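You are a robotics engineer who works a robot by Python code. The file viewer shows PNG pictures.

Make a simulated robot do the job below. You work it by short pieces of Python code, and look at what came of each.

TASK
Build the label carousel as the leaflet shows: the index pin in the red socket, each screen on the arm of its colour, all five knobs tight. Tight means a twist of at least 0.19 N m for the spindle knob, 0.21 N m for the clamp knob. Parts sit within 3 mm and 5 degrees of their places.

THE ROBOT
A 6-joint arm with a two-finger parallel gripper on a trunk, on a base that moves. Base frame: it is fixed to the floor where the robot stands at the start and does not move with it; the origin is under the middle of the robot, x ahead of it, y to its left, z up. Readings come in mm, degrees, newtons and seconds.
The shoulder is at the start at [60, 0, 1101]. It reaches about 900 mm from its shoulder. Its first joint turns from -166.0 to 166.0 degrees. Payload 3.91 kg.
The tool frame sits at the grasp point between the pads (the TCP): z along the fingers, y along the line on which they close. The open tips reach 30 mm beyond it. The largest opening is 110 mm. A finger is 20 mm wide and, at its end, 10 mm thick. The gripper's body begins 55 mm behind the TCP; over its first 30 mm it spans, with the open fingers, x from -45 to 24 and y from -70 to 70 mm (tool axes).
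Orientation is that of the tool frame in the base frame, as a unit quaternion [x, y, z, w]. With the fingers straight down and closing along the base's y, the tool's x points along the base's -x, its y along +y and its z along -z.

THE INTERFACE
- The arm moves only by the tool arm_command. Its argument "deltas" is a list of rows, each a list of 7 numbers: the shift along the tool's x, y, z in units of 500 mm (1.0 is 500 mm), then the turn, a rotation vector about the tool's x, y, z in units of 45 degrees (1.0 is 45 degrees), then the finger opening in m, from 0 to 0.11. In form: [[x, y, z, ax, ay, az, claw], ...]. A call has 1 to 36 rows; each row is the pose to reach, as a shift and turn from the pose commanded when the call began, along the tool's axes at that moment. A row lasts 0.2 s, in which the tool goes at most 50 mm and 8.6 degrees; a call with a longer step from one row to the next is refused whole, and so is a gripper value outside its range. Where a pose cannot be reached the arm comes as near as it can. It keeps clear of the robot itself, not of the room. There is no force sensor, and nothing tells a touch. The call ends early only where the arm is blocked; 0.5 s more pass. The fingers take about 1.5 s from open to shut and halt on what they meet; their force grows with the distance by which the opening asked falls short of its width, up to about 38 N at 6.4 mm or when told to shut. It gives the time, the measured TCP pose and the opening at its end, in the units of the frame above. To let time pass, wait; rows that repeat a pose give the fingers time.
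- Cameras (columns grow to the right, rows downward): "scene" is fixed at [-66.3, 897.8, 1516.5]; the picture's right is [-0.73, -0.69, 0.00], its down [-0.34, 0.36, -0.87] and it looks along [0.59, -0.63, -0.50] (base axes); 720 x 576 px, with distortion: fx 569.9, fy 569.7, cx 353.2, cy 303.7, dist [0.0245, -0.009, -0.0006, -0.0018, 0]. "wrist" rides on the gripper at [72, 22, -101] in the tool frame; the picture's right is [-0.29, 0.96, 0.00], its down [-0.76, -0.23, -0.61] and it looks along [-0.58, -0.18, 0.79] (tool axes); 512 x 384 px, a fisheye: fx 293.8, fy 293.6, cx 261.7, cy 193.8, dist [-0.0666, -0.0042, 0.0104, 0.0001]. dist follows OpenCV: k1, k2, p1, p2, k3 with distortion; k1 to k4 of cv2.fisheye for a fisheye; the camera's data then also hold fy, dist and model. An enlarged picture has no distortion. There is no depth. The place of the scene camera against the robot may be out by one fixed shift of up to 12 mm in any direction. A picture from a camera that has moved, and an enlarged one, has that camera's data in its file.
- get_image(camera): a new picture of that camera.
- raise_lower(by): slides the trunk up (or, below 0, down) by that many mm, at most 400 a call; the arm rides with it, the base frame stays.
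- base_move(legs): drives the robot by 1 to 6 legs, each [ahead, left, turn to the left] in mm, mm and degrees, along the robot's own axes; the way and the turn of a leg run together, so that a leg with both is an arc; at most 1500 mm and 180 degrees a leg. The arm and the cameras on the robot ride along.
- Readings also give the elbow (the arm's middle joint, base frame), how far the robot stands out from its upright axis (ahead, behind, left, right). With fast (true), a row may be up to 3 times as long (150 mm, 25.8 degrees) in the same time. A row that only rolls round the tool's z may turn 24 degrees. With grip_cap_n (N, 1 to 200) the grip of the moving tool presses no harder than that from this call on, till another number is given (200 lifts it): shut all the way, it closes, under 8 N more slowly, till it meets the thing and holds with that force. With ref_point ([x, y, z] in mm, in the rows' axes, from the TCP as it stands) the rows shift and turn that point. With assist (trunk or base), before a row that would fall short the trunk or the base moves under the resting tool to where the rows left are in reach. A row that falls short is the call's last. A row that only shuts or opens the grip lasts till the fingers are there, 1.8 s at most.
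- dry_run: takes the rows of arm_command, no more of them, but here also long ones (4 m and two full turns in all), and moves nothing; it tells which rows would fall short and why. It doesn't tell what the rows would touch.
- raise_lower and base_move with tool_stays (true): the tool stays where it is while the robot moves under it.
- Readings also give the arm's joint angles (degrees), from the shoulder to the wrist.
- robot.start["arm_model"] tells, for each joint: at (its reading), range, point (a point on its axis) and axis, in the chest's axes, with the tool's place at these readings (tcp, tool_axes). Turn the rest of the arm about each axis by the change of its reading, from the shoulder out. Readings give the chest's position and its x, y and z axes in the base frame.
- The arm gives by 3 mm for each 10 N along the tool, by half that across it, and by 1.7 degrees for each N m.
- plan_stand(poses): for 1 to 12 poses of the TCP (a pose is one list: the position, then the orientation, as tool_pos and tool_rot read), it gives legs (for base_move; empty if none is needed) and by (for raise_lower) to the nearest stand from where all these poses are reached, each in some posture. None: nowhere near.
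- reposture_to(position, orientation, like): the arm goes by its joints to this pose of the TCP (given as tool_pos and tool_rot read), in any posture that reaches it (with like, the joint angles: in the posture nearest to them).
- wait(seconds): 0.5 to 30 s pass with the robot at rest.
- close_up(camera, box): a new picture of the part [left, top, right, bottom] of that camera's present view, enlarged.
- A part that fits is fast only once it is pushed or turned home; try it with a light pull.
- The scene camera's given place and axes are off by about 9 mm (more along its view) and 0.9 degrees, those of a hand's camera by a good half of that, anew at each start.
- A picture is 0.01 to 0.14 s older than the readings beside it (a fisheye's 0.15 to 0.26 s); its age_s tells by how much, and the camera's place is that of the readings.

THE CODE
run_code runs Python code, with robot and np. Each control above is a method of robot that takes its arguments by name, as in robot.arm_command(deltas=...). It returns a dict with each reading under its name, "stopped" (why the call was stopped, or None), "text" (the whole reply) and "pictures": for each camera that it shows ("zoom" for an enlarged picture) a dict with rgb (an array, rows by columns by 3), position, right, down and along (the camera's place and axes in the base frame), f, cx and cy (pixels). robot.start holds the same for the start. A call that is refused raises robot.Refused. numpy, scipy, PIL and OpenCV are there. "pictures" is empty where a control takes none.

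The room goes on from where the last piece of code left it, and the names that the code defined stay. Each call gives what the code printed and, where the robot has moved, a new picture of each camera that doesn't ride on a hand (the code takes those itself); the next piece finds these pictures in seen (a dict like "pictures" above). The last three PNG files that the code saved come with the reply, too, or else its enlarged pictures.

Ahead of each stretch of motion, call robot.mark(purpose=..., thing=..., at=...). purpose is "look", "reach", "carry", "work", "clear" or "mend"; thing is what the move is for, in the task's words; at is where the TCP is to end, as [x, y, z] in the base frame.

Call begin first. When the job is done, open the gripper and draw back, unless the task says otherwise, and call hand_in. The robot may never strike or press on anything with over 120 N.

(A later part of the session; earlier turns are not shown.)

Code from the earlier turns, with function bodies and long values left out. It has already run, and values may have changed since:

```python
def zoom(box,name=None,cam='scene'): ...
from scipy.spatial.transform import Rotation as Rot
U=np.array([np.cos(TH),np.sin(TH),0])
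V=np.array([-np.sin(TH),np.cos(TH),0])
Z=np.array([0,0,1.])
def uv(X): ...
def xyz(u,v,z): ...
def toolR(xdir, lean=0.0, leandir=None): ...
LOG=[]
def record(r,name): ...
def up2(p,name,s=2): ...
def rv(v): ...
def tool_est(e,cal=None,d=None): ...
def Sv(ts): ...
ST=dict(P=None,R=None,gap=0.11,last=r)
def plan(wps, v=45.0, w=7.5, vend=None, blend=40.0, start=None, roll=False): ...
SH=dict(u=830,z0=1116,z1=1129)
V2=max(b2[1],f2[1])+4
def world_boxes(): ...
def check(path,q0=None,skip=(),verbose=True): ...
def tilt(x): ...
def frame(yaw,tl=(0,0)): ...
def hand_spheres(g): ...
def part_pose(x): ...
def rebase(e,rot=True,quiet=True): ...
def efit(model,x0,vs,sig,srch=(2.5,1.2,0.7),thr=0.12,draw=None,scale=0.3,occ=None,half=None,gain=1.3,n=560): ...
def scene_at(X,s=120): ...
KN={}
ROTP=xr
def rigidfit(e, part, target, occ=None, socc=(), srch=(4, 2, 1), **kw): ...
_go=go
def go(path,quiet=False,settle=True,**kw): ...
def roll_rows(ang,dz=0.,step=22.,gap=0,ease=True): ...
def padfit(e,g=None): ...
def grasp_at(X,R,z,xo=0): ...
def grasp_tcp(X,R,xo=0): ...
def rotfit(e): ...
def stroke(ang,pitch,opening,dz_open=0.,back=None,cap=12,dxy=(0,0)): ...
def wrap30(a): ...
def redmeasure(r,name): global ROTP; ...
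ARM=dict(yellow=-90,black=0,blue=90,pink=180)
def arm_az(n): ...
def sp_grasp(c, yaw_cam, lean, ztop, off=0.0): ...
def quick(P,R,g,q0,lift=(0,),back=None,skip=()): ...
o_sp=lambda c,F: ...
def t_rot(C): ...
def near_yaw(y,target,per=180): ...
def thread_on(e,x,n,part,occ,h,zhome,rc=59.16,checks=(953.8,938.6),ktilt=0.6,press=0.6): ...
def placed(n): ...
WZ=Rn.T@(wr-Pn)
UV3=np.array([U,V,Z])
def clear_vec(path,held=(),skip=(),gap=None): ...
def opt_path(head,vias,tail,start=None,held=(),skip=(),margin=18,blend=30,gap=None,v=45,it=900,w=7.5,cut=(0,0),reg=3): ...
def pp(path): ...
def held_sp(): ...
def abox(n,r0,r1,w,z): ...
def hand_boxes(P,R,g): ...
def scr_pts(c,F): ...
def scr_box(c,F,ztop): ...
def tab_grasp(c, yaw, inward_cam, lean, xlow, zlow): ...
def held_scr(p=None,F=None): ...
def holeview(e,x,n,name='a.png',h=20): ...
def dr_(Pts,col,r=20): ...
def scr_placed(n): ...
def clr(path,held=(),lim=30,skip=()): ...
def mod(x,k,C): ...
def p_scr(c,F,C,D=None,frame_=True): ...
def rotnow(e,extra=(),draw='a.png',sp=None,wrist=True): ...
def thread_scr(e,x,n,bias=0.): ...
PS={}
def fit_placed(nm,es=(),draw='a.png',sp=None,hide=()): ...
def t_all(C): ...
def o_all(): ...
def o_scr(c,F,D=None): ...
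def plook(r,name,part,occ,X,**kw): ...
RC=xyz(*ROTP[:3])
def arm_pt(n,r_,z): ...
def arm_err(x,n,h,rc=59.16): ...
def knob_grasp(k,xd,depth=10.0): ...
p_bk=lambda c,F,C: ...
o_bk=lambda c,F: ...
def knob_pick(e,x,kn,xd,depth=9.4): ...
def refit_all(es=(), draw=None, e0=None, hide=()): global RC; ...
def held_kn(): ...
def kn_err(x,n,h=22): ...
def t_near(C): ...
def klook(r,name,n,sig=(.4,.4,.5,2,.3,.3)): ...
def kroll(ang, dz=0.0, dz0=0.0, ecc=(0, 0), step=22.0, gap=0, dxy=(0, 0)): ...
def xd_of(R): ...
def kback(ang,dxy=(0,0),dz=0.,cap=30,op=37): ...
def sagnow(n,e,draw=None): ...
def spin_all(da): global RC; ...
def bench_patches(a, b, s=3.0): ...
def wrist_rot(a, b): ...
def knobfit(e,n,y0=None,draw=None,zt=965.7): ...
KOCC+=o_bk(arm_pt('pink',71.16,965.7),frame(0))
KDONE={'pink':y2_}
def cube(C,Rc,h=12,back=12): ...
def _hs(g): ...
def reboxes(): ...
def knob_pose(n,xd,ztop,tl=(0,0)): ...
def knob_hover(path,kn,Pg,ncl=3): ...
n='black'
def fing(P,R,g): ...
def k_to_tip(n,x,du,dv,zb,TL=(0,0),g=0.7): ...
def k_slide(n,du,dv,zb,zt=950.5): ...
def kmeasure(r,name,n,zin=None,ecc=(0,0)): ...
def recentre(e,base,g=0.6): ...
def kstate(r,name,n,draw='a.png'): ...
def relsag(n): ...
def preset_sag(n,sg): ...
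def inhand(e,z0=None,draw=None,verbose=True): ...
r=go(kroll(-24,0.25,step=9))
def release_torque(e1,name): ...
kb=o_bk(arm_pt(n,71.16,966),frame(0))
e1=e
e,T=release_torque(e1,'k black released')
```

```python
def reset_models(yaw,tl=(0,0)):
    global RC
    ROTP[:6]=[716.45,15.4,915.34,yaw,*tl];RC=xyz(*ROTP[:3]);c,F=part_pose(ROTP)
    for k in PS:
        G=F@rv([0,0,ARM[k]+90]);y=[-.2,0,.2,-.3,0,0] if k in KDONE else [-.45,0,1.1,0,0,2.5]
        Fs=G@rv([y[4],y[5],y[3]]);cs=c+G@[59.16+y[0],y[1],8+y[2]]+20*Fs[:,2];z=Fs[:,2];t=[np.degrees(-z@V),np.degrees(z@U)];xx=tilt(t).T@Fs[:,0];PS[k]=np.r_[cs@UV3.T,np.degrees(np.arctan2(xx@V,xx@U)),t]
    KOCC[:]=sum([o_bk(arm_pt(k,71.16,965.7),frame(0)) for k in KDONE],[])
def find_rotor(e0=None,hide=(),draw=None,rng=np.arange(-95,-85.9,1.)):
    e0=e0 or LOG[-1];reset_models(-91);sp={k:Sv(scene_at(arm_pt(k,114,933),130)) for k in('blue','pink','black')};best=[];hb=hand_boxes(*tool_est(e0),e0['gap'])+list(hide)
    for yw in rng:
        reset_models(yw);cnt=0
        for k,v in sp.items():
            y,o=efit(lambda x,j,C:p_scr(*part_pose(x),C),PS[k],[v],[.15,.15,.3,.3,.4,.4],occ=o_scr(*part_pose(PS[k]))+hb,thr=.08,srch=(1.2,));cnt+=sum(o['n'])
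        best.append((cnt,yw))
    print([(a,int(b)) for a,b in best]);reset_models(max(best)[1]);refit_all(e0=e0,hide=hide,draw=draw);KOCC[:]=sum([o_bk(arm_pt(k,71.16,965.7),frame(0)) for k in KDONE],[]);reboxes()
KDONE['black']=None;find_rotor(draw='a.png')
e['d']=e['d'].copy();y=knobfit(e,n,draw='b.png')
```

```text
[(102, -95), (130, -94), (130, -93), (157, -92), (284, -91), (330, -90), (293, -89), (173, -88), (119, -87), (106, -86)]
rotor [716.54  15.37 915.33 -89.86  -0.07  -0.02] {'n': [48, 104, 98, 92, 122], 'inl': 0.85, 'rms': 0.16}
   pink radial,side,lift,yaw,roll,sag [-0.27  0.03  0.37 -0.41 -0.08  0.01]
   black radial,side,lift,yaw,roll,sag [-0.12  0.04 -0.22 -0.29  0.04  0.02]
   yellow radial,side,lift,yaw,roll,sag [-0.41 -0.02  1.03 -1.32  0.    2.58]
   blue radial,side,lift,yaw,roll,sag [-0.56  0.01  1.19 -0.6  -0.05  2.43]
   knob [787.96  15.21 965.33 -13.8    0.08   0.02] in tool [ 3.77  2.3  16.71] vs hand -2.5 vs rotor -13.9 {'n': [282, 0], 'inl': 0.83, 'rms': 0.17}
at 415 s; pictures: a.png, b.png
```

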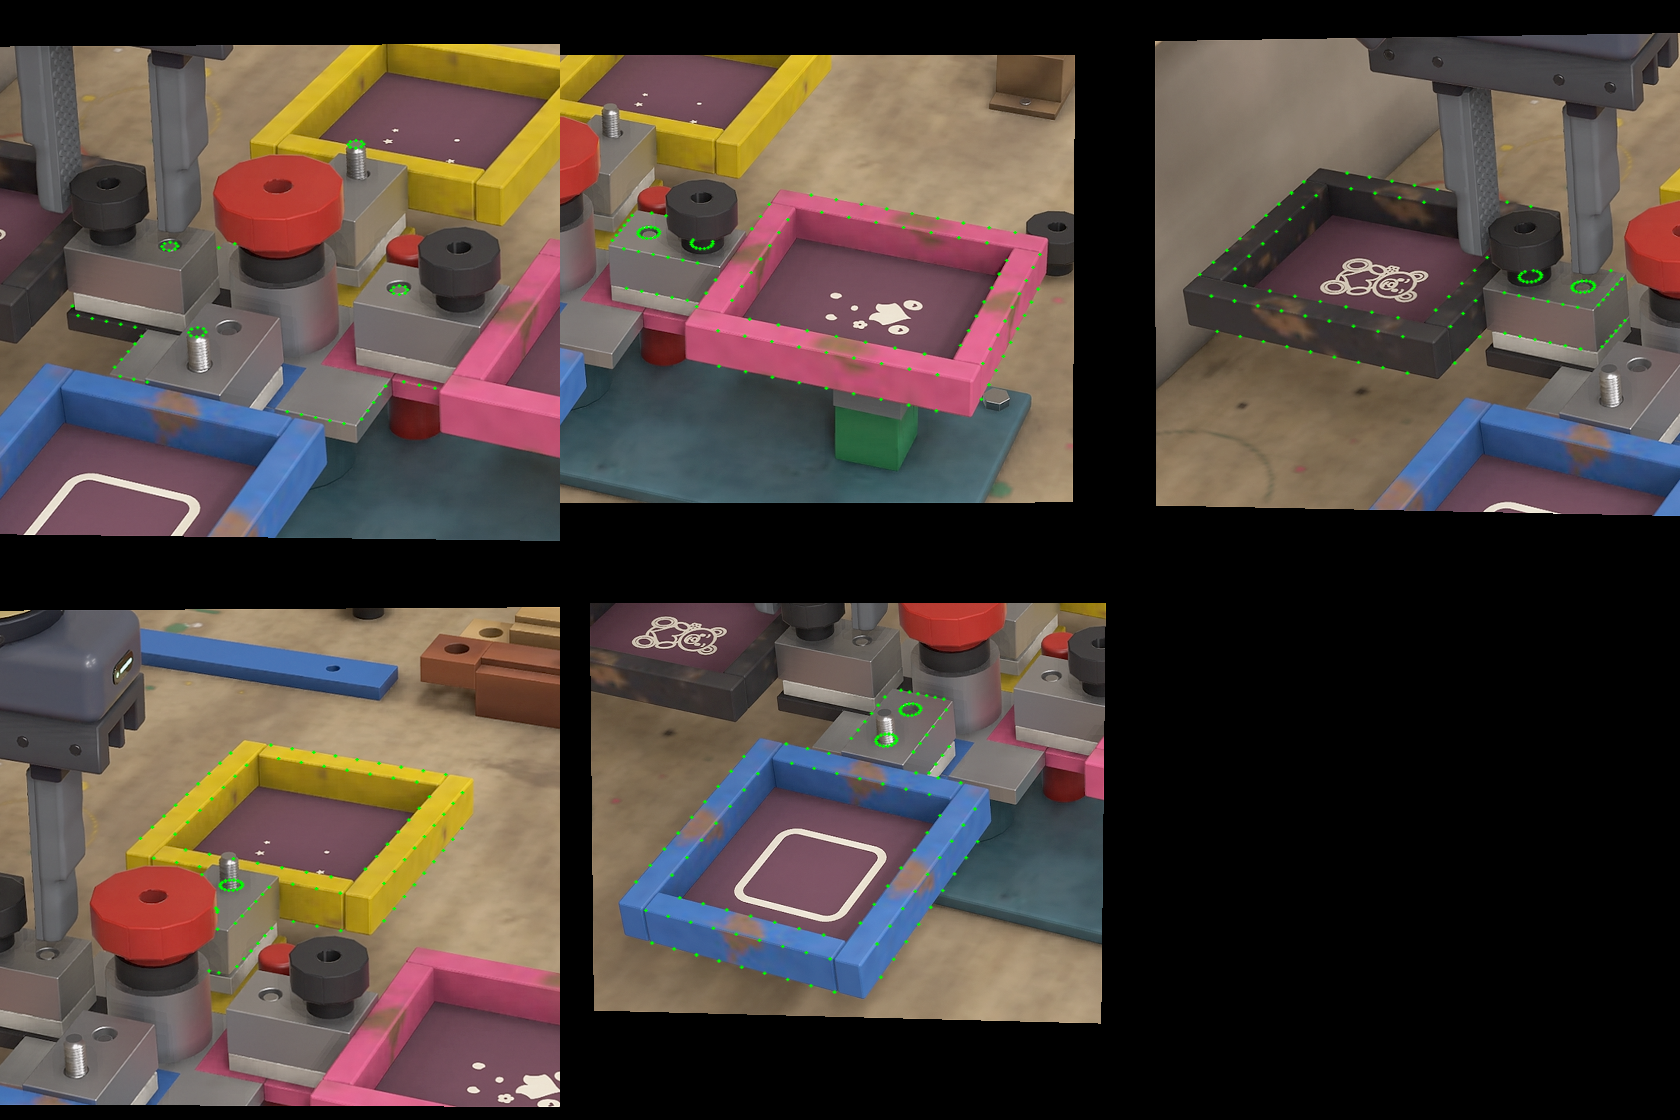

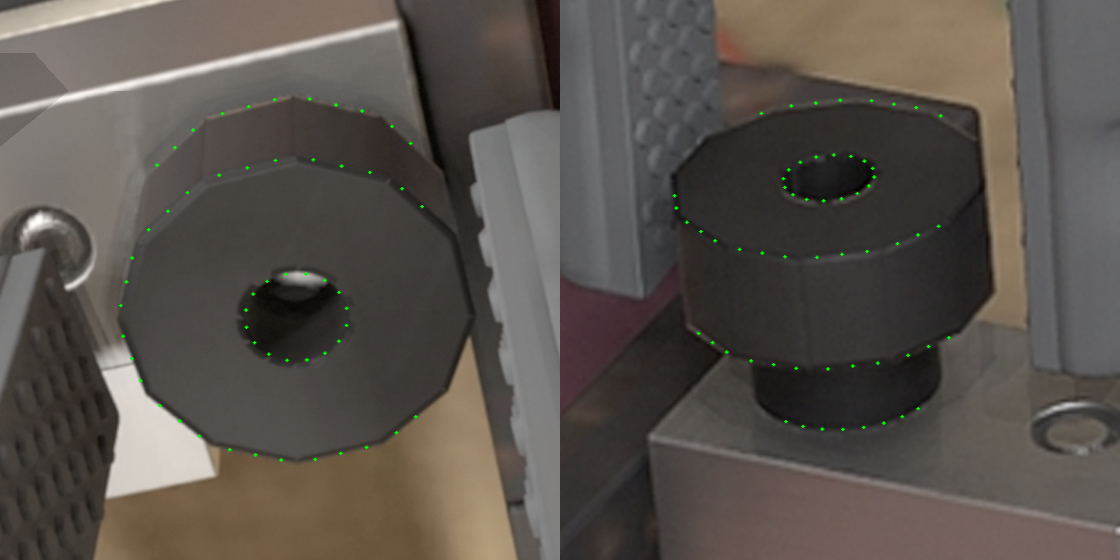

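```python
eBlackDone=e;rebase(e,rot=False);P0=ST['P'];R0=ST['R'];n='yellow'
yaw_t=arm_az(n)+0.3;Rg=toolR(yaw_t+180);Pg=arm_pt(n,59.16+9,943.5+30-11);print(uv(Pg),xd_of(Rg))
path=plan([(P0+8*Z-26*V-2*U,None,44,16),(Pg+42*Z+12*U,Rg,44,35),(Pg+20*Z,Rg,42,16)],blend=15)
c=check(path);clr(path);pp(path)
d,ks=clear_vec(path)
if c['bad']==0 and d[:,ks.index('shelf')].min()>6:
    robot.mark(purpose='mend',thing='yellow screen',at=Pg.tolist())
    _go([(P0,R0,44)],quiet=True);r=go(path);e=record(r,'yellow square hover')
    for it in range(2): xr_,o=rigidfit(e,None,t_near,socc=o_all(),srch=(4,2,1,.7) if it==0 else (1.5,.7),thr=.08);print(xr_,o)
    refit_all([e],draw=None);P,R=tool_est(e);print(uv(P),xd_of(R),uv(Pg));up2(e['w'],'a.png')
```

```text
[716.7 -52.7 962.5] 90.43752843030585
7 rows; bad 0 q end [-7. 22. 88.  0. 70. 98.] j5 min 70.0 j6 98.0 102.0 dq [2. 4. 5. 0. 2. 1.] {'shelf': (9.9, 'flange', 0), 'leaflet': (13.3, 'flange', 0), 'leaflet hi': (54.9, 'wrist', 0), 'knob': (4.1, 'finger', 2), 'stud yellow': (12.1, 'finger', 3), 'stud black': (1.6, 'finger', 0), 'sq': (36.3, 'finger', 0), 'armU': (36.3, 'finger', 0), 'armV': (36.6, 'finger', 6), 'in yellow': (23.3, 'finger', 6), 'sp yellow': (30.2, 'finger', 6), 'in black': (9.4, 'finger', 0), 'sp black': (28.8, 'finger', 0), 'in blue': (59.4, 'finger', 0), 'sp blue': (55.1, 'finger', 0), 'tab black': (7.3, 'finger', 0), 'frame black': (12.3, 'finger', 0), 'tab yellow': (11.1, 'finger', 6), 'tab blue': (46.1, 'finger', 0), 'frame yellow': (14.6, 'finger', 6), 'pin': (19.6, 'finger', 6), 'tab pink': (45.1, 'finger', 6), 'stud pink': (48.6, 'finger', 6), 'in pink': (57.8, 'finger', 6), 'sp pink': (54.1, 'finger', 6), 'frame pink': (56.4, 'finger', 6)}
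{'shelf': (10, 0), 'leaflet': (7, 0), 'knob': (4, 2), 'pin': (20, 6), 'stud yellow': (12, 3), 'stud black': (2, 0), 'in yellow': (23, 6), 'in black': (9, 0), 'sp black': (29, 0), 'tab black': (7, 0), 'frame black': (12, 0), 'tab yellow': (11, 6), 'frame yellow': (15, 6)}
785 6 983 x93 | 784 -6 987 x93 | 771 -22 993 x93 | 744 -41 1000 x91 | 725 -52 998 x90 | 719 -52 986 x90 | 716 -52 982 x90
t 417.9 uvz [715.1 -52.  982.4] gap 42.9 q [-7.5, 21.5, 0.0, 88.4, -0.1, 69.6, 98.7] stop None
  read-cmd [-1.6  0.7 -0.1] [ 0.1  -0.48 -0.28]
[ 0.03  0.25 -0.51  0.03 -0.04 -0.05] {'n': [147, 0], 'inl': 0.37, 'rms': 0.24}
[ 0.01  0.17 -0.44  0.02 -0.04 -0.05] {'n': [191, 0], 'inl': 0.49, 'rms': 0.21}
rotor [716.6   15.28 915.32 -89.79  -0.15  -0.2 ] {'n': [53, 96, 111, 70, 124, 330], 'inl': 0.85, 'rms': 0.16}
   pink radial,side,lift,yaw,roll,sag [-0.49  0.15  0.34 -0.5  -0.2   0.01]
   black radial,side,lift,yaw,roll,sag [-0.27  0.31 -0.22 -0.35  0.06  0.12]
   yellow radial,side,lift,yaw,roll,sag [-0.35 -0.09  1.01 -1.42 -0.15  2.72]
   blue radial,side,lift,yaw,roll,sag [-0.4   0.15  1.39 -0.78  0.14  2.38]
[716.3 -52.4 982.1] 90.14486516300948 [716.7 -52.7 962.5]
at 418 s; pictures: scene, a.png
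```

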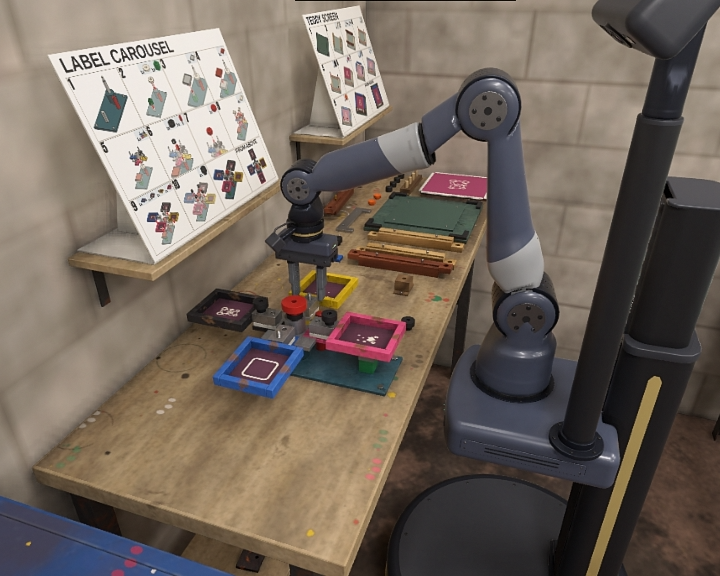

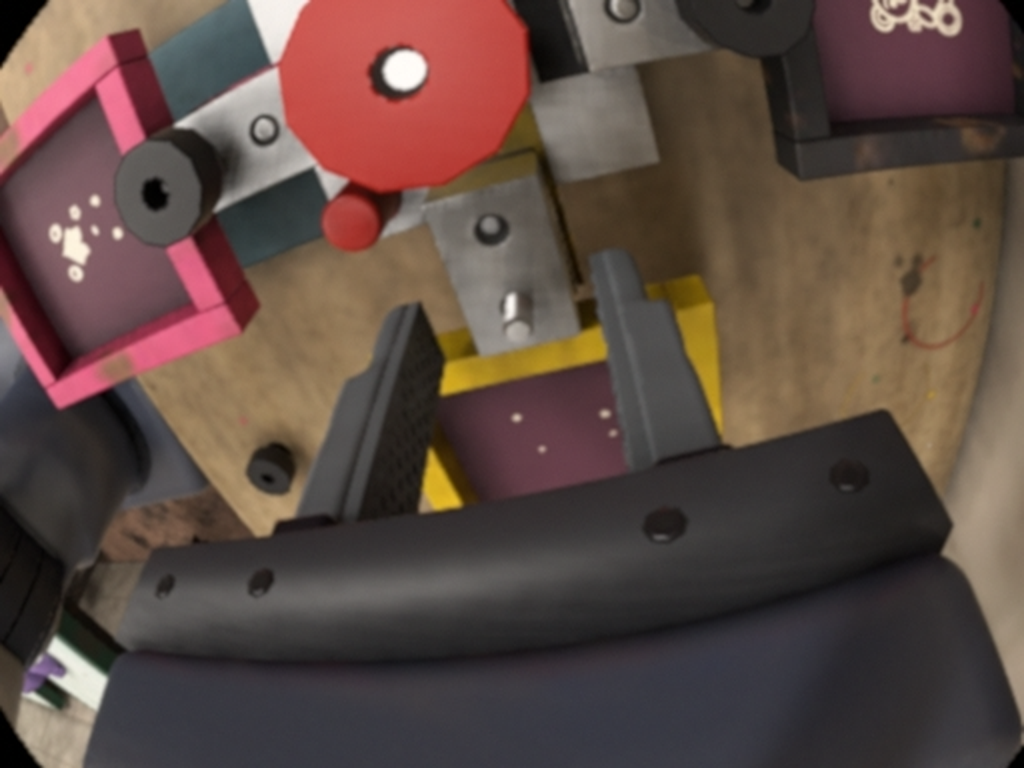

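```python
rebase(e);Pg=arm_pt(n,59.16+9,943.5+30-11);Rg=toolR(arm_az(n)+0.3+180)
r=go(plan([(Pg,Rg,38,10)])+[(Pg,Rg,0)],settle=False,grip_cap_n=18);e=record(r,'yellow square')
PS['yellow'][3]+=1.2;refit_all(draw='a.png')
```

```text
t 420.4 uvz [715.3 -54.9 962. ] gap 29.5 q [-7.2, 23.2, 0.0, 90.0, 0.1, 66.9, 97.9] stop None
  read-cmd [-1.4 -2.1 -0.5] [-0.07  0.32  0.05]
rotor [716.56  15.2  915.3  -89.83  -0.11  -0.14] {'n': [52, 103, 110, 60, 127], 'inl': 0.87, 'rms': 0.16}
   pink radial,side,lift,yaw,roll,sag [-0.32  0.19  0.29 -0.38 -0.14 -0.08]
   black radial,side,lift,yaw,roll,sag [-0.16  0.22 -0.29 -0.36  0.09  0.13]
   yellow radial,side,lift,yaw,roll,sag [-0.33 -0.11  0.86  0.24  0.09  2.58]
   blue radial,side,lift,yaw,roll,sag [-0.4   0.13  1.32 -0.64  0.09  2.35]
at 420 s; pictures: scene, a.png
```

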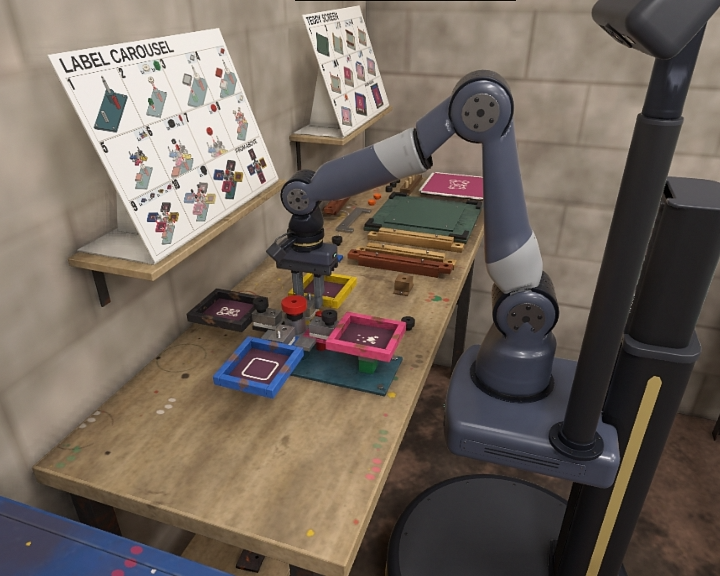

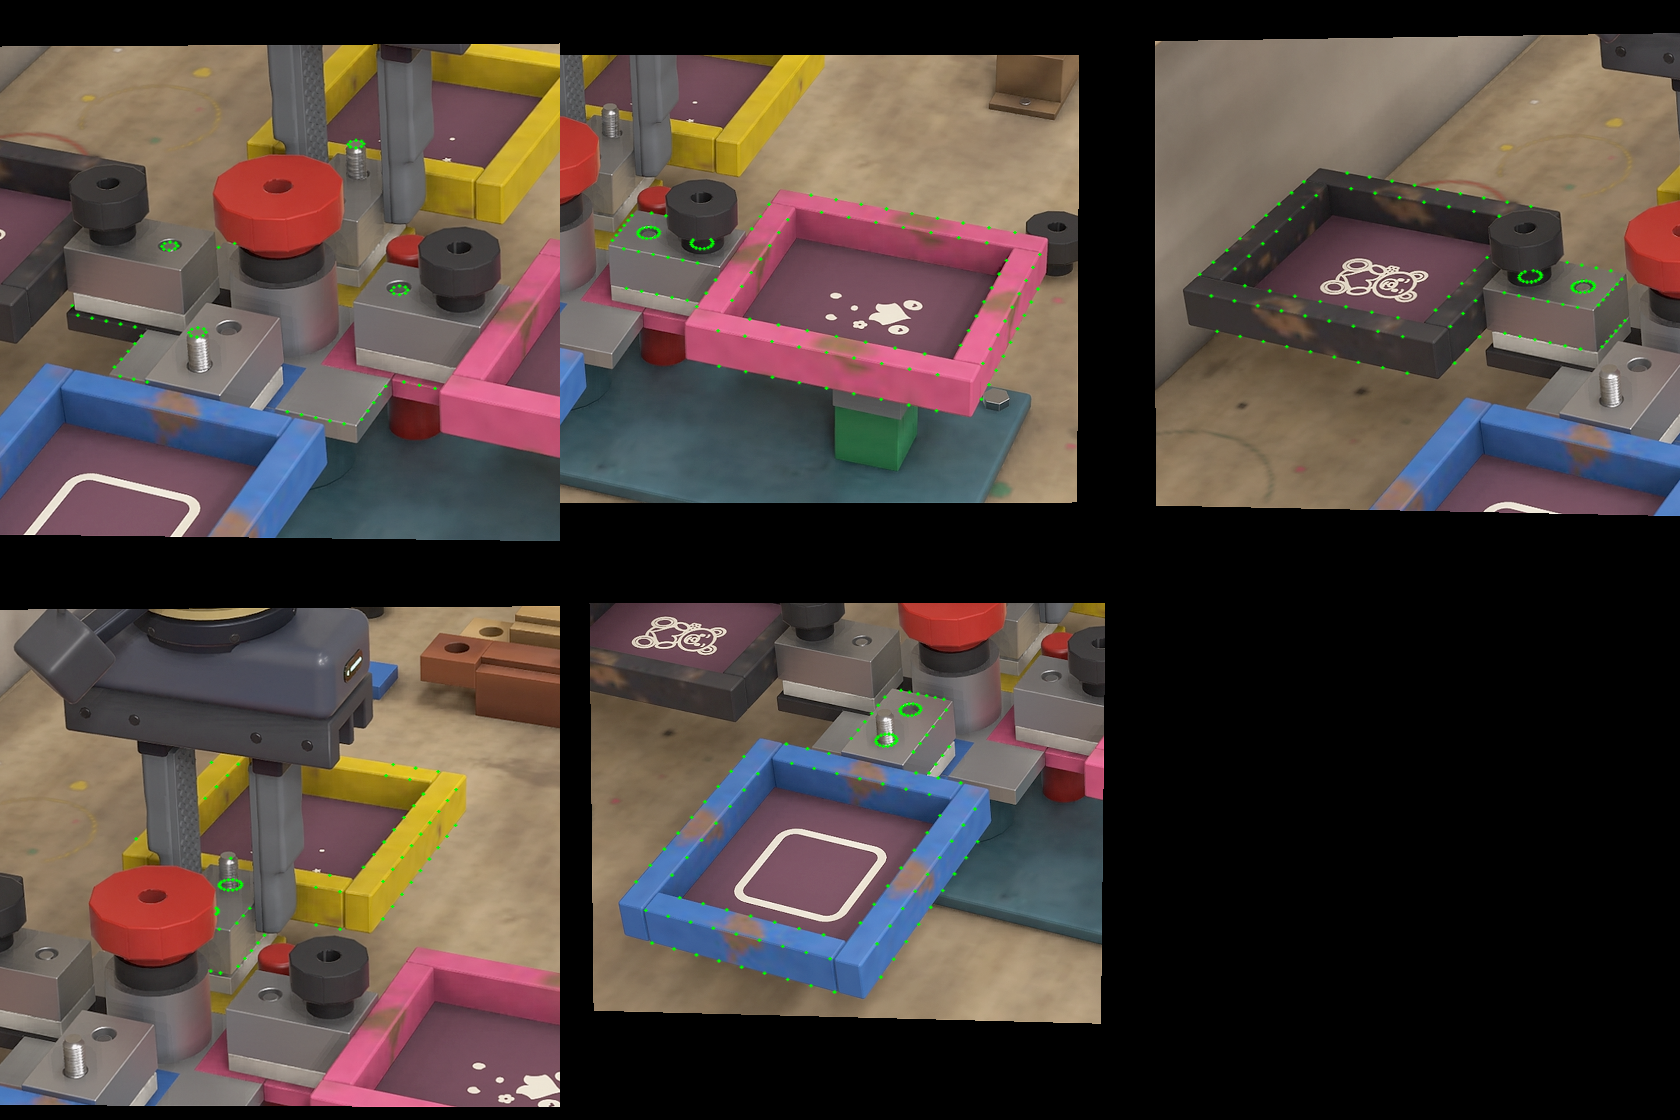

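```python
import inspect
s=robot.get_image(camera='scene')['pictures']['scene']
from PIL import Image
Image.fromarray(s['rgb']).resize((1440,1152),Image.LANCZOS).save('a.png')
print({k:np.round(v,1) for k,v in KN.items()})
for k,(lo,hi) in world_boxes().items(): print(k,np.round(lo),np.round(hi))
print(ARM,{k:(uv(arm_pt(k,71.16,958)),arm_az(k)) for k in ARM})
print(uv(ST['P']),xd_of(ST['R']))
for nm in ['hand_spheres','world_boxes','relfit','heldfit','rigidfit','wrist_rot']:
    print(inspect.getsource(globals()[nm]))
```

```text
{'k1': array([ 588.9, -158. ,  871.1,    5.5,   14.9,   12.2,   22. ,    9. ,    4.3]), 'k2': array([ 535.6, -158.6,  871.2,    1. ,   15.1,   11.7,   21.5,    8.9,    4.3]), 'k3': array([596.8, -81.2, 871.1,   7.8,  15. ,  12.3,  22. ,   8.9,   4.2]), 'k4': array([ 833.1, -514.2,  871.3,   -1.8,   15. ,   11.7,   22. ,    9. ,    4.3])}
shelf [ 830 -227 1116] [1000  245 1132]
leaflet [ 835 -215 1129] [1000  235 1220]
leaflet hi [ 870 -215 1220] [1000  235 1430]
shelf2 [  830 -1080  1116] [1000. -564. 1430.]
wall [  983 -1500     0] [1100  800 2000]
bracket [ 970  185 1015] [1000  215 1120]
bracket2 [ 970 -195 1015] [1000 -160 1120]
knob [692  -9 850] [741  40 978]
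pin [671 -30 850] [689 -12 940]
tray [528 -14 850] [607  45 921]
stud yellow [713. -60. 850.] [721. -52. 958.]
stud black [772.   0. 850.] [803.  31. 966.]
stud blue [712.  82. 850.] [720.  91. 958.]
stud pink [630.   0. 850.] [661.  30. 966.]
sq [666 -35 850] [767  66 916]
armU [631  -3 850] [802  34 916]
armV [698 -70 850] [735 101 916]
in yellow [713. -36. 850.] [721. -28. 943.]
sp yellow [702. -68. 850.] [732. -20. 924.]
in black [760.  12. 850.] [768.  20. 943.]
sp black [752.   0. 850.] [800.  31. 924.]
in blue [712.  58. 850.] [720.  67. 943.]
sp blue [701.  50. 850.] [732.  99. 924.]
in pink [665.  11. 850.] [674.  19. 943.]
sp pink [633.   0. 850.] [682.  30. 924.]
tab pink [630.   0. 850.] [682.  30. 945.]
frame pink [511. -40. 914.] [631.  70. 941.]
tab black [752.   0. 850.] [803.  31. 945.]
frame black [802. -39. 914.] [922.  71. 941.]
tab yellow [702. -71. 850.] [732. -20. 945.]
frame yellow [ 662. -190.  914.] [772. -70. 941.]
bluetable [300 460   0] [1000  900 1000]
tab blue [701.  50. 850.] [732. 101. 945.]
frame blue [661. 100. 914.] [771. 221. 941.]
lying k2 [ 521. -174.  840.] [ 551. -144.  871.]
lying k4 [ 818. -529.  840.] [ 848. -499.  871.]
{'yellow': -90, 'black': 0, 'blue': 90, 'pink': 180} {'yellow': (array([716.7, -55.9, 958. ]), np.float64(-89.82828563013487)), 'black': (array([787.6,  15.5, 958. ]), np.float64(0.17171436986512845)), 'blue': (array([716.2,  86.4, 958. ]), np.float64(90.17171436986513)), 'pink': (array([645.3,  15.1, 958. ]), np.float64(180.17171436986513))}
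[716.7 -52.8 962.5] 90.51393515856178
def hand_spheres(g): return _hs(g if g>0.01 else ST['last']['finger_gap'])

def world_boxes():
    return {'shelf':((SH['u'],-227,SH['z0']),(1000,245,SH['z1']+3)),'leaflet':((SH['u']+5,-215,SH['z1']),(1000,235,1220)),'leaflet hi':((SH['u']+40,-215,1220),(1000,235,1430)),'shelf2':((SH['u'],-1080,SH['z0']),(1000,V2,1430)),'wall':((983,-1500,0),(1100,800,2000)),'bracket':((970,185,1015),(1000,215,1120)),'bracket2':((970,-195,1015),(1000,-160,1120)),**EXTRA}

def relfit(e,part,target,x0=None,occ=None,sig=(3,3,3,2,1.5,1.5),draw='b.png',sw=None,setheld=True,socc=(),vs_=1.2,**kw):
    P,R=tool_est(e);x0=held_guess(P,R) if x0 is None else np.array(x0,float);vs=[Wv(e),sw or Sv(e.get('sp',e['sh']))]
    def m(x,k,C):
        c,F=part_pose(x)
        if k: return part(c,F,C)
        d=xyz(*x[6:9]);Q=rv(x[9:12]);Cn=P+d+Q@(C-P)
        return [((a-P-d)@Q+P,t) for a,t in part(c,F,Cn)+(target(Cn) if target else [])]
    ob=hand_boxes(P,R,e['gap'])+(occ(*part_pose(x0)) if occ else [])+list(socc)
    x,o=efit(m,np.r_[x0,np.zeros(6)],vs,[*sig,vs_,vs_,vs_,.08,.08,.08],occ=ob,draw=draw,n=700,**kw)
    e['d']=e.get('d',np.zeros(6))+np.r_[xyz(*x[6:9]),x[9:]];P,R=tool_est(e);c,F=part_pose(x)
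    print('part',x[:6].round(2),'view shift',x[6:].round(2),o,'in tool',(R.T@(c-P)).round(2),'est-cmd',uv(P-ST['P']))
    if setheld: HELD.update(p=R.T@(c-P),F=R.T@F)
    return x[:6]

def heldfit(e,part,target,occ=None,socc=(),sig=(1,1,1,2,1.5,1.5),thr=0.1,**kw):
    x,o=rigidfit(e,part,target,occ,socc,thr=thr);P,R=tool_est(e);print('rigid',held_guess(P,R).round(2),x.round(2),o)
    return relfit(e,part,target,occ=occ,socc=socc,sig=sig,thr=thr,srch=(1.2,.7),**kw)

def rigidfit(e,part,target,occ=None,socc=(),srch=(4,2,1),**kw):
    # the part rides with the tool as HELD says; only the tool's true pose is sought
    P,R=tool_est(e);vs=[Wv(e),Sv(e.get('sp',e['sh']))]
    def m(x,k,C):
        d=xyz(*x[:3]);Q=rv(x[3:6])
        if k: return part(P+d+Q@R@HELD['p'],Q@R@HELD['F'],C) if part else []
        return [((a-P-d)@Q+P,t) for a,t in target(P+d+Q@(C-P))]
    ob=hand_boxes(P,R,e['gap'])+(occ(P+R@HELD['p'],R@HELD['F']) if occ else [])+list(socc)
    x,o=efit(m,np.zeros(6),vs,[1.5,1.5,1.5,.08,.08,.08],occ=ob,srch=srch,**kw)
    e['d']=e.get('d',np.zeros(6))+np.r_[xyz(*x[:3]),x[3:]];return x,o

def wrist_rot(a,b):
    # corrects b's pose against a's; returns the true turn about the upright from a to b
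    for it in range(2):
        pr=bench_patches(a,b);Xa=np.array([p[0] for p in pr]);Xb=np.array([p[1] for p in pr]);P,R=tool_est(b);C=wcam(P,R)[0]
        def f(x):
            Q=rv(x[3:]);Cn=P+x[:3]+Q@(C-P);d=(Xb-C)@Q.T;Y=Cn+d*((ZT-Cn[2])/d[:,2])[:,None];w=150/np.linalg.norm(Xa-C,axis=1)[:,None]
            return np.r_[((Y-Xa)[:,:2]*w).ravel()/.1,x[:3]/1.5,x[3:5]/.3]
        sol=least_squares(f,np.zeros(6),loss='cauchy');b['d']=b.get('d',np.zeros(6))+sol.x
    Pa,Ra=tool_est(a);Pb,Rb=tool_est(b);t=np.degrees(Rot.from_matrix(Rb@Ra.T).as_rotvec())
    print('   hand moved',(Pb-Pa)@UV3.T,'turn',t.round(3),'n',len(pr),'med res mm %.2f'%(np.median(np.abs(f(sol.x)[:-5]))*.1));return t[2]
at 420 s; pictures: a.png
```

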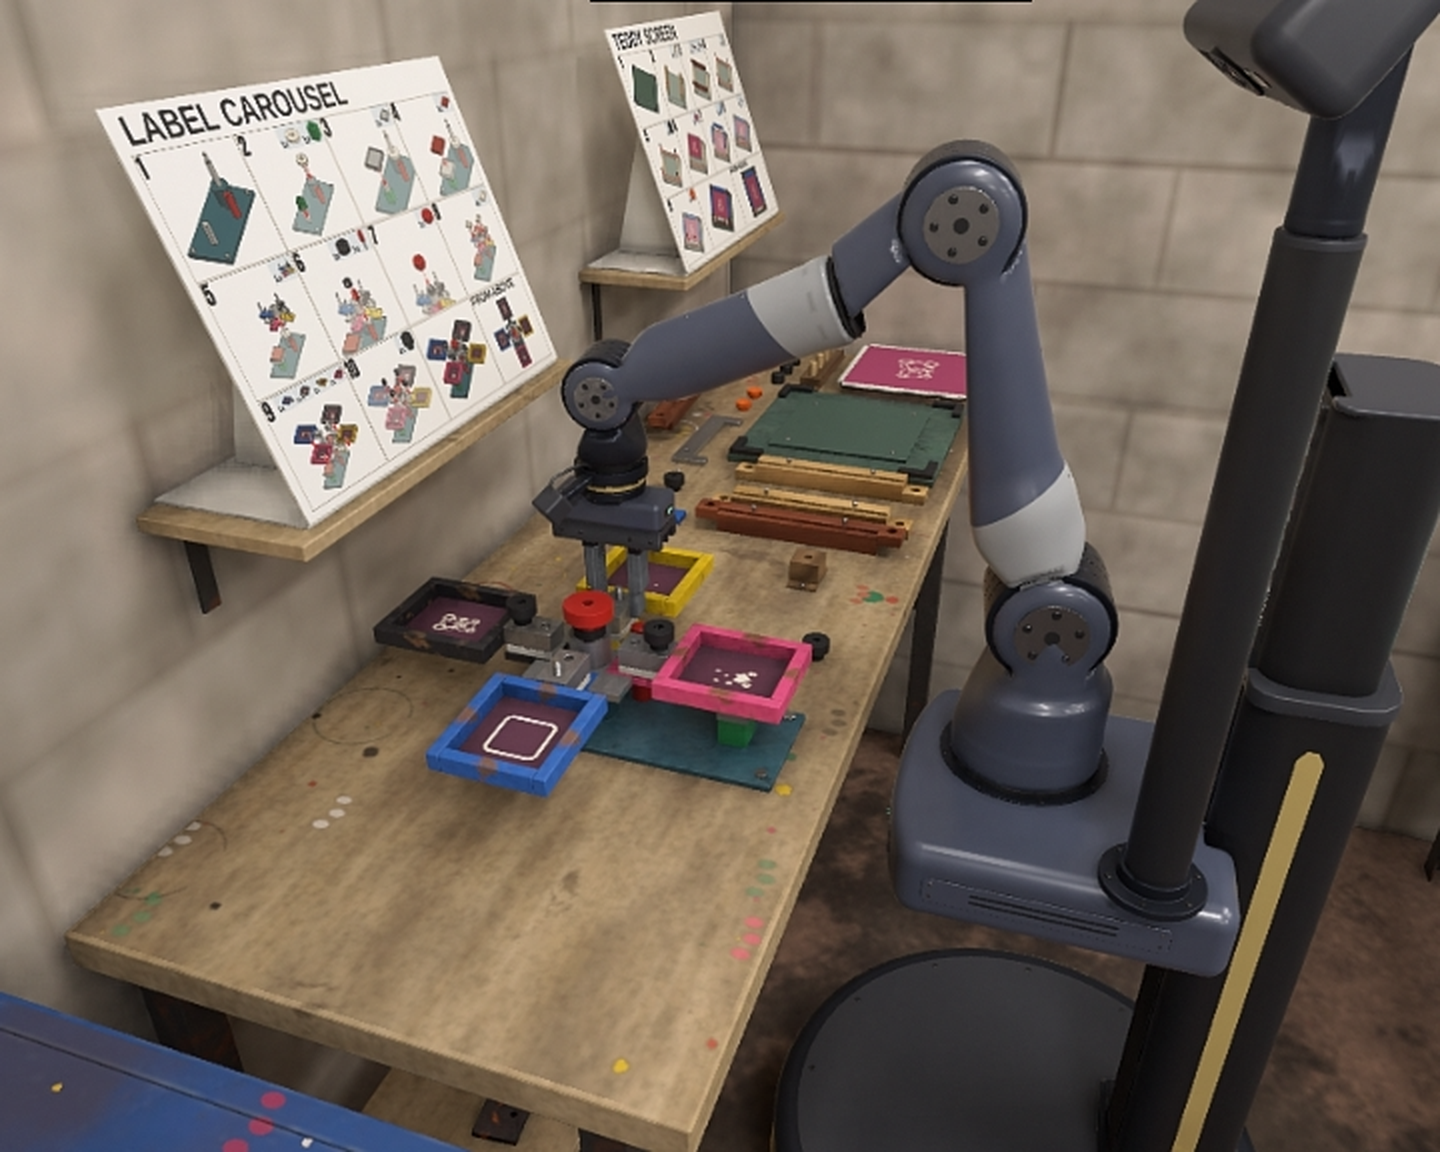

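```python
print(WZ,V2,SH);print(hand_spheres(44))
q0=np.array(ST['last']['joint angles'],float)
for xd in (103,133,163,193,223,253,283):
    Pg,Rg,x_=knob_grasp('k4',xd,12)
    q=q0.copy();q[0]=-50;q[6]=143-xd
    print(round(x_),end=' ');quick(Pg,Rg,44,q,lift=(0,24,50))
z=zoom([300,190,420,286]);up2(z,'a.png')
z=zoom([270,110,390,206]);up2(z,'b.png')
```

```text
[  -0.03   -1.13 -205.14] -563.9 {'u': 830, 'z0': 1116, 'z1': 1129}
[((-5, -27.0, 25), 5.5, 'finger'), ((5, -27.0, 25), 5.5, 'finger'), ((-5, -29.0, 10), 7.5, 'finger'), ((5, -29.0, 10), 7.5, 'finger'), ((-5, -29.0, -10), 7.5, 'finger'), ((5, -29.0, -10), 7.5, 'finger'), ((-5, -29.0, -30), 7.5, 'finger'), ((5, -29.0, -30), 7.5, 'finger'), ((-5, -29.0, -50), 7.5, 'finger'), ((5, -29.0, -50), 7.5, 'finger'), ((-5, 27.0, 25), 5.5, 'finger'), ((5, 27.0, 25), 5.5, 'finger'), ((-5, 29.0, 10), 7.5, 'finger'), ((5, 29.0, 10), 7.5, 'finger'), ((-5, 29.0, -10), 7.5, 'finger'), ((5, 29.0, -10), 7.5, 'finger'), ((-5, 29.0, -30), 7.5, 'finger'), ((5, 29.0, -30), 7.5, 'finger'), ((-5, 29.0, -50), 7.5, 'finger'), ((5, 29.0, -50), 7.5, 'finger'), ((-18, -63, -61), 7, 'body'), ((-18, -63, -72), 7, 'body'), ((-18, -63, -84), 7, 'body'), ((-18, -63, -96), 7, 'body'), ((-18, -52, -61), 7, 'body'), ((-18, -52, -72), 7, 'body'), ((-18, -52, -84), 7, 'body'), ((-18, -52, -96), 7, 'body'), ((-18, -42, -61), 7, 'body'), ((-18, -42, -72), 7, 'body'), ((-18, -42, -84), 7, 'body'), ((-18, -42, -96), 7, 'body'), ((-18, -30, -61), 7, 'body'), ((-18, -30, -72), 7, 'body'), ((-18, -30, -84), 7, 'body'), ((-18, -30, -96), 7, 'body'), ((-18, -15, -61), 7, 'body'), ((-18, -15, -72), 7, 'body'), ((-18, -15, -84), 7, 'body'), ((-18, -15, -96), 7, 'body'), ((-18, 0, -61), 7, 'body'), ((-18, 0, -72), 7, 'body'), ((-18, 0, -84), 7, 'body'), ((-18, 0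, -96), 7, 'body'), ((-18, 15, -61), 7, 'body'), ((-18, 15, -72), 7, 'body'), ((-18, 15, -84), 7, 'body'), ((-18, 15, -96), 7, 'body'), ((-18, 30, -61), 7, 'body'), ((-18, 30, -72), 7, 'body'), ((-18, 30, -84), 7, 'body'), ((-18, 30, -96), 7, 'body'), ((-18, 42, -61), 7, 'body'), ((-18, 42, -72), 7, 'body'), ((-18, 42, -84), 7, 'body'), ((-18, 42, -96), 7, 'body'), ((-18, 52, -61), 7, 'body'), ((-18, 52, -72), 7, 'body'), ((-18, 52, -84), 7, 'body'), ((-18, 52, -96), 7, 'body'), ((-18, 63, -61), 7, 'body'), ((-18, 63, -72), 7, 'body'), ((-18, 63, -84), 7, 'body'), ((-18, 63, -96), 7, 'body'), ((18, -63, -61), 7, 'body'), ((18, -63, -72), 7, 'body'), ((18, -63, -84), 7, 'body'), ((18, -63, -96), 7, 'body'), ((18, -52, -61), 7, 'body'), ((18, -52, -72), 7, 'body'), ((18, -52, -84), 7, 'body'), ((18, -52, -96), 7, 'body'), ((18, -42, -61), 7, 'body'), ((18, -42, -72), 7, 'body'), ((18, -42, -84), 7, 'body'), ((18, -42, -96), 7, 'body'), ((18, -30, -61), 7, 'body'), ((18, -30, -72), 7, 'body'), ((18, -30, -84), 7, 'body'), ((18, -30, -96), 7, 'body'), ((18, -15, -61), 7, 'body'), ((18, -15, -72), 7, 'body'), ((18, -15, -84), 7, 'body'), ((18, -15, -96), 7, 'body'), ((18, 0, -61), 7, 'body'), ((18, 0, -72), 7, 'body'), ((18, 0, -84), 7, 'body'), ((18, 0, -96), 7, 'body'), ((18, 15, -61), 7, 'body'), ((18, 15, -72), 7, 'body'), ((18, 15, -84), 7, 'body'), ((18, 15, -96), 7, 'body'), ((18, 30, -61), 7, 'body'), ((18, 30, -72), 7, 'body'), ((18, 30, -84), 7, 'body'), ((18, 30, -96), 7, 'body'), ((18, 42, -61), 7, 'body'), ((18, 42, -72), 7, 'body'), ((18, 42, -84), 7, 'body'), ((18, 42, -96), 7, 'body'), ((18, 52, -61), 7, 'body'), ((18, 52, -72), 7, 'body'), ((18, 52, -84), 7, 'body'), ((18, 52, -96), 7, 'body'), ((18, 63, -61), 7, 'body'), ((18, 63, -72), 7, 'body'), ((18, 63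, -84), 7, 'body'), ((18, 63, -96), 7, 'body'), ((-39, -13, -63), 7.5, 'body'), ((-39, -13, -85), 7.5, 'body'), ((-39, -13, -101), 7.5, 'body'), ((-39, 0, -63), 7.5, 'body'), ((-39, 0, -85), 7.5, 'body'), ((-39, 0, -101), 7.5, 'body'), ((-39, 13, -63), 7.5, 'body'), ((-39, 13, -85), 7.5, 'body'), ((-39, 13, -101), 7.5, 'body'), ((0, 0, -110), 35, 'flange'), ((0, 0, -122), 36, 'flange'), ((0, 0, -135), 36, 'flange'), ((0, 0, -148), 39, 'flange'), ((0, 0, -162), 41, 'flange'), ((np.float64(95.69514141689211), np.float64(23.5224448828406), np.float64(-118.0084086022307)), 5.0, 'cam'), ((np.float64(91.03806390935108), np.float64(22.09845431775866), np.float64(-111.66170756631347)), 5.0, 'cam'), ((np.float64(86.38098640181005), np.float64(20.674463752676715), np.float64(-105.31500653039622)), 5.0, 'cam'), ((np.float64(89.60455604810798), np.float64(21.735387380832538), np.float64(-122.87790501870639)), 5.0, 'cam'), ((np.float64(80.29040103302592), np.float64(18.887406250668654), np.float64(-110.1845029468719)), 5.0, 'cam'), ((np.float64(83.51397067932385), np.float64(19.94832987882448), np.float64(-127.74740143518206)), 5.0, 'cam'), ((np.float64(78.85689317178281), np.float64(18.524339313742537), np.float64(-121.40070039926482)), 5.0, 'cam'), ((np.float64(74.19981566424178), np.float64(17.100348748660593), np.float64(-115.05399936334757)), 5.0, 'cam'), ((np.float64(93.41019450236526), np.float64(31.18940776865777), np.float64(-117.96398760160797)), 5.0, 'cam'), ((np.float64(84.09603948728319), np.float64(28.341426638493882), np.float64(-105.27058552977348)), 5.0, 'cam'), ((np.float64(81.229023764797), np.float64(27.615292764641648), np.float64(-127.70298043455932)), 5.0, 'cam'), ((np.float64(71.91486874971494), np.float64(24.76731163447776), np.float64(-115.00957836272482)),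 5.0, 'cam'), ((np.float64(91.12524758783842), np.float64(38.85637065447494), np.float64(-117.91956660098523)), 5.0, 'cam'), ((np.float64(86.46817008029738), np.float64(37.43238008939299), np.float64(-111.57286556506799)), 5.0, 'cam'), ((np.float64(81.81109257275635), np.float64(36.008389524311056), np.float64(-105.22616452915075)), 5.0, 'cam'), ((np.float64(85.0346622190543), np.float64(37.069313152466876), np.float64(-122.7890630174609)), 5.0, 'cam'), ((np.float64(75.72050720397222), np.float64(34.22133202230299), np.float64(-110.09566094562642)), 5.0, 'cam'), ((np.float64(78.94407685027016), np.float64(35.282255650458815), np.float64(-127.65855943393657)), 5.0, 'cam'), ((np.float64(74.28699934272913), np.float64(33.85826508537687), np.float64(-121.31185839801934)), 5.0, 'cam'), ((np.float64(69.6299218351881), np.float64(32.434274520294935), np.float64(-114.96515736210209)), 5.0, 'cam'), ((80.304, 24.528, -138), 4, 'cam'), ((71.7, 21.9, -143), 4, 'cam'), ((57.36, 17.52, -141), 4, 'cam'), ((43.019999999999996, 13.139999999999999, -138), 4, 'cam'), ((43.019999999999996, 13.139999999999999, -122), 8, 'cam'), ((57.36, 17.52, -120), 8, 'cam'), ((68.832, 21.023999999999997, -119), 8, 'cam'), ((-41, 0, -113), 5, 'body')]
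103 3 rows; bad 0 q end [39. 67. 20.  0. 94. 40.] j5 min 67.0 j6 40.0 40.0 dq [89. 45. 64.  0. 19.  0.] {'shelf2': (2.4, 'wrist', 2), 'lying k4': (4.6, 'finger', 0)}
133 3 rows; bad 0 q end [39. 67. 20.  0. 93. 10.] j5 min 67.0 j6 10.0 10.0 dq [89. 45. 64.  0. 19.  0.] {'shelf2': (2.4, 'wrist', 1), 'lying k4': (1.7, 'finger', 0)}
163 3 rows; bad 0 q end [ 39.  67.  20.   0.  93. -20.] j5 min 67.0 j6 -20.0 -20.0 dq [89. 45. 64.  0. 19.  0.] {'shelf2': (2.4, 'wrist', 1), 'lying k4': (3.9, 'finger', 0)}
193 3 rows; bad 0 q end [ 39.  67.  20.   0.  93. -50.] j5 min 67.0 j6 -50.0 -50.0 dq [89. 45. 64.  0. 19.  0.] {'shelf2': (2.4, 'wrist', 1), 'lying k4': (4.6, 'finger', 0)}
223 3 rows; bad 0 q end [ 39.  67.  20.   0.  93. -80.] j5 min 67.0 j6 -80.0 -80.0 dq [89. 45. 64.  0. 19.  0.] {'shelf2': (2.4, 'wrist', 1), 'lying k4': (1.7, 'finger', 0)}
253 3 rows; bad 0 q end [  39.   67.   20.    0.   93. -110.] j5 min 67.0 j6 -110.0 -110.0 dq [89. 45. 64.  0. 19.  0.] {'shelf2': (2.4, 'wrist', 2), 'lying k4': (3.9, 'finger', 0)}
283 3 rows; bad 0 q end [  39.   67.   20.    0.   93. -140.] j5 min 67.0 j6 -140.0 -140.0 dq [89. 45. 64.  0. 19.  0.] {'shelf2': (2.4, 'wrist', 2), 'lying k4': (4.6, 'finger', 0)}
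at 420 s; pictures: a.png, b.png
```

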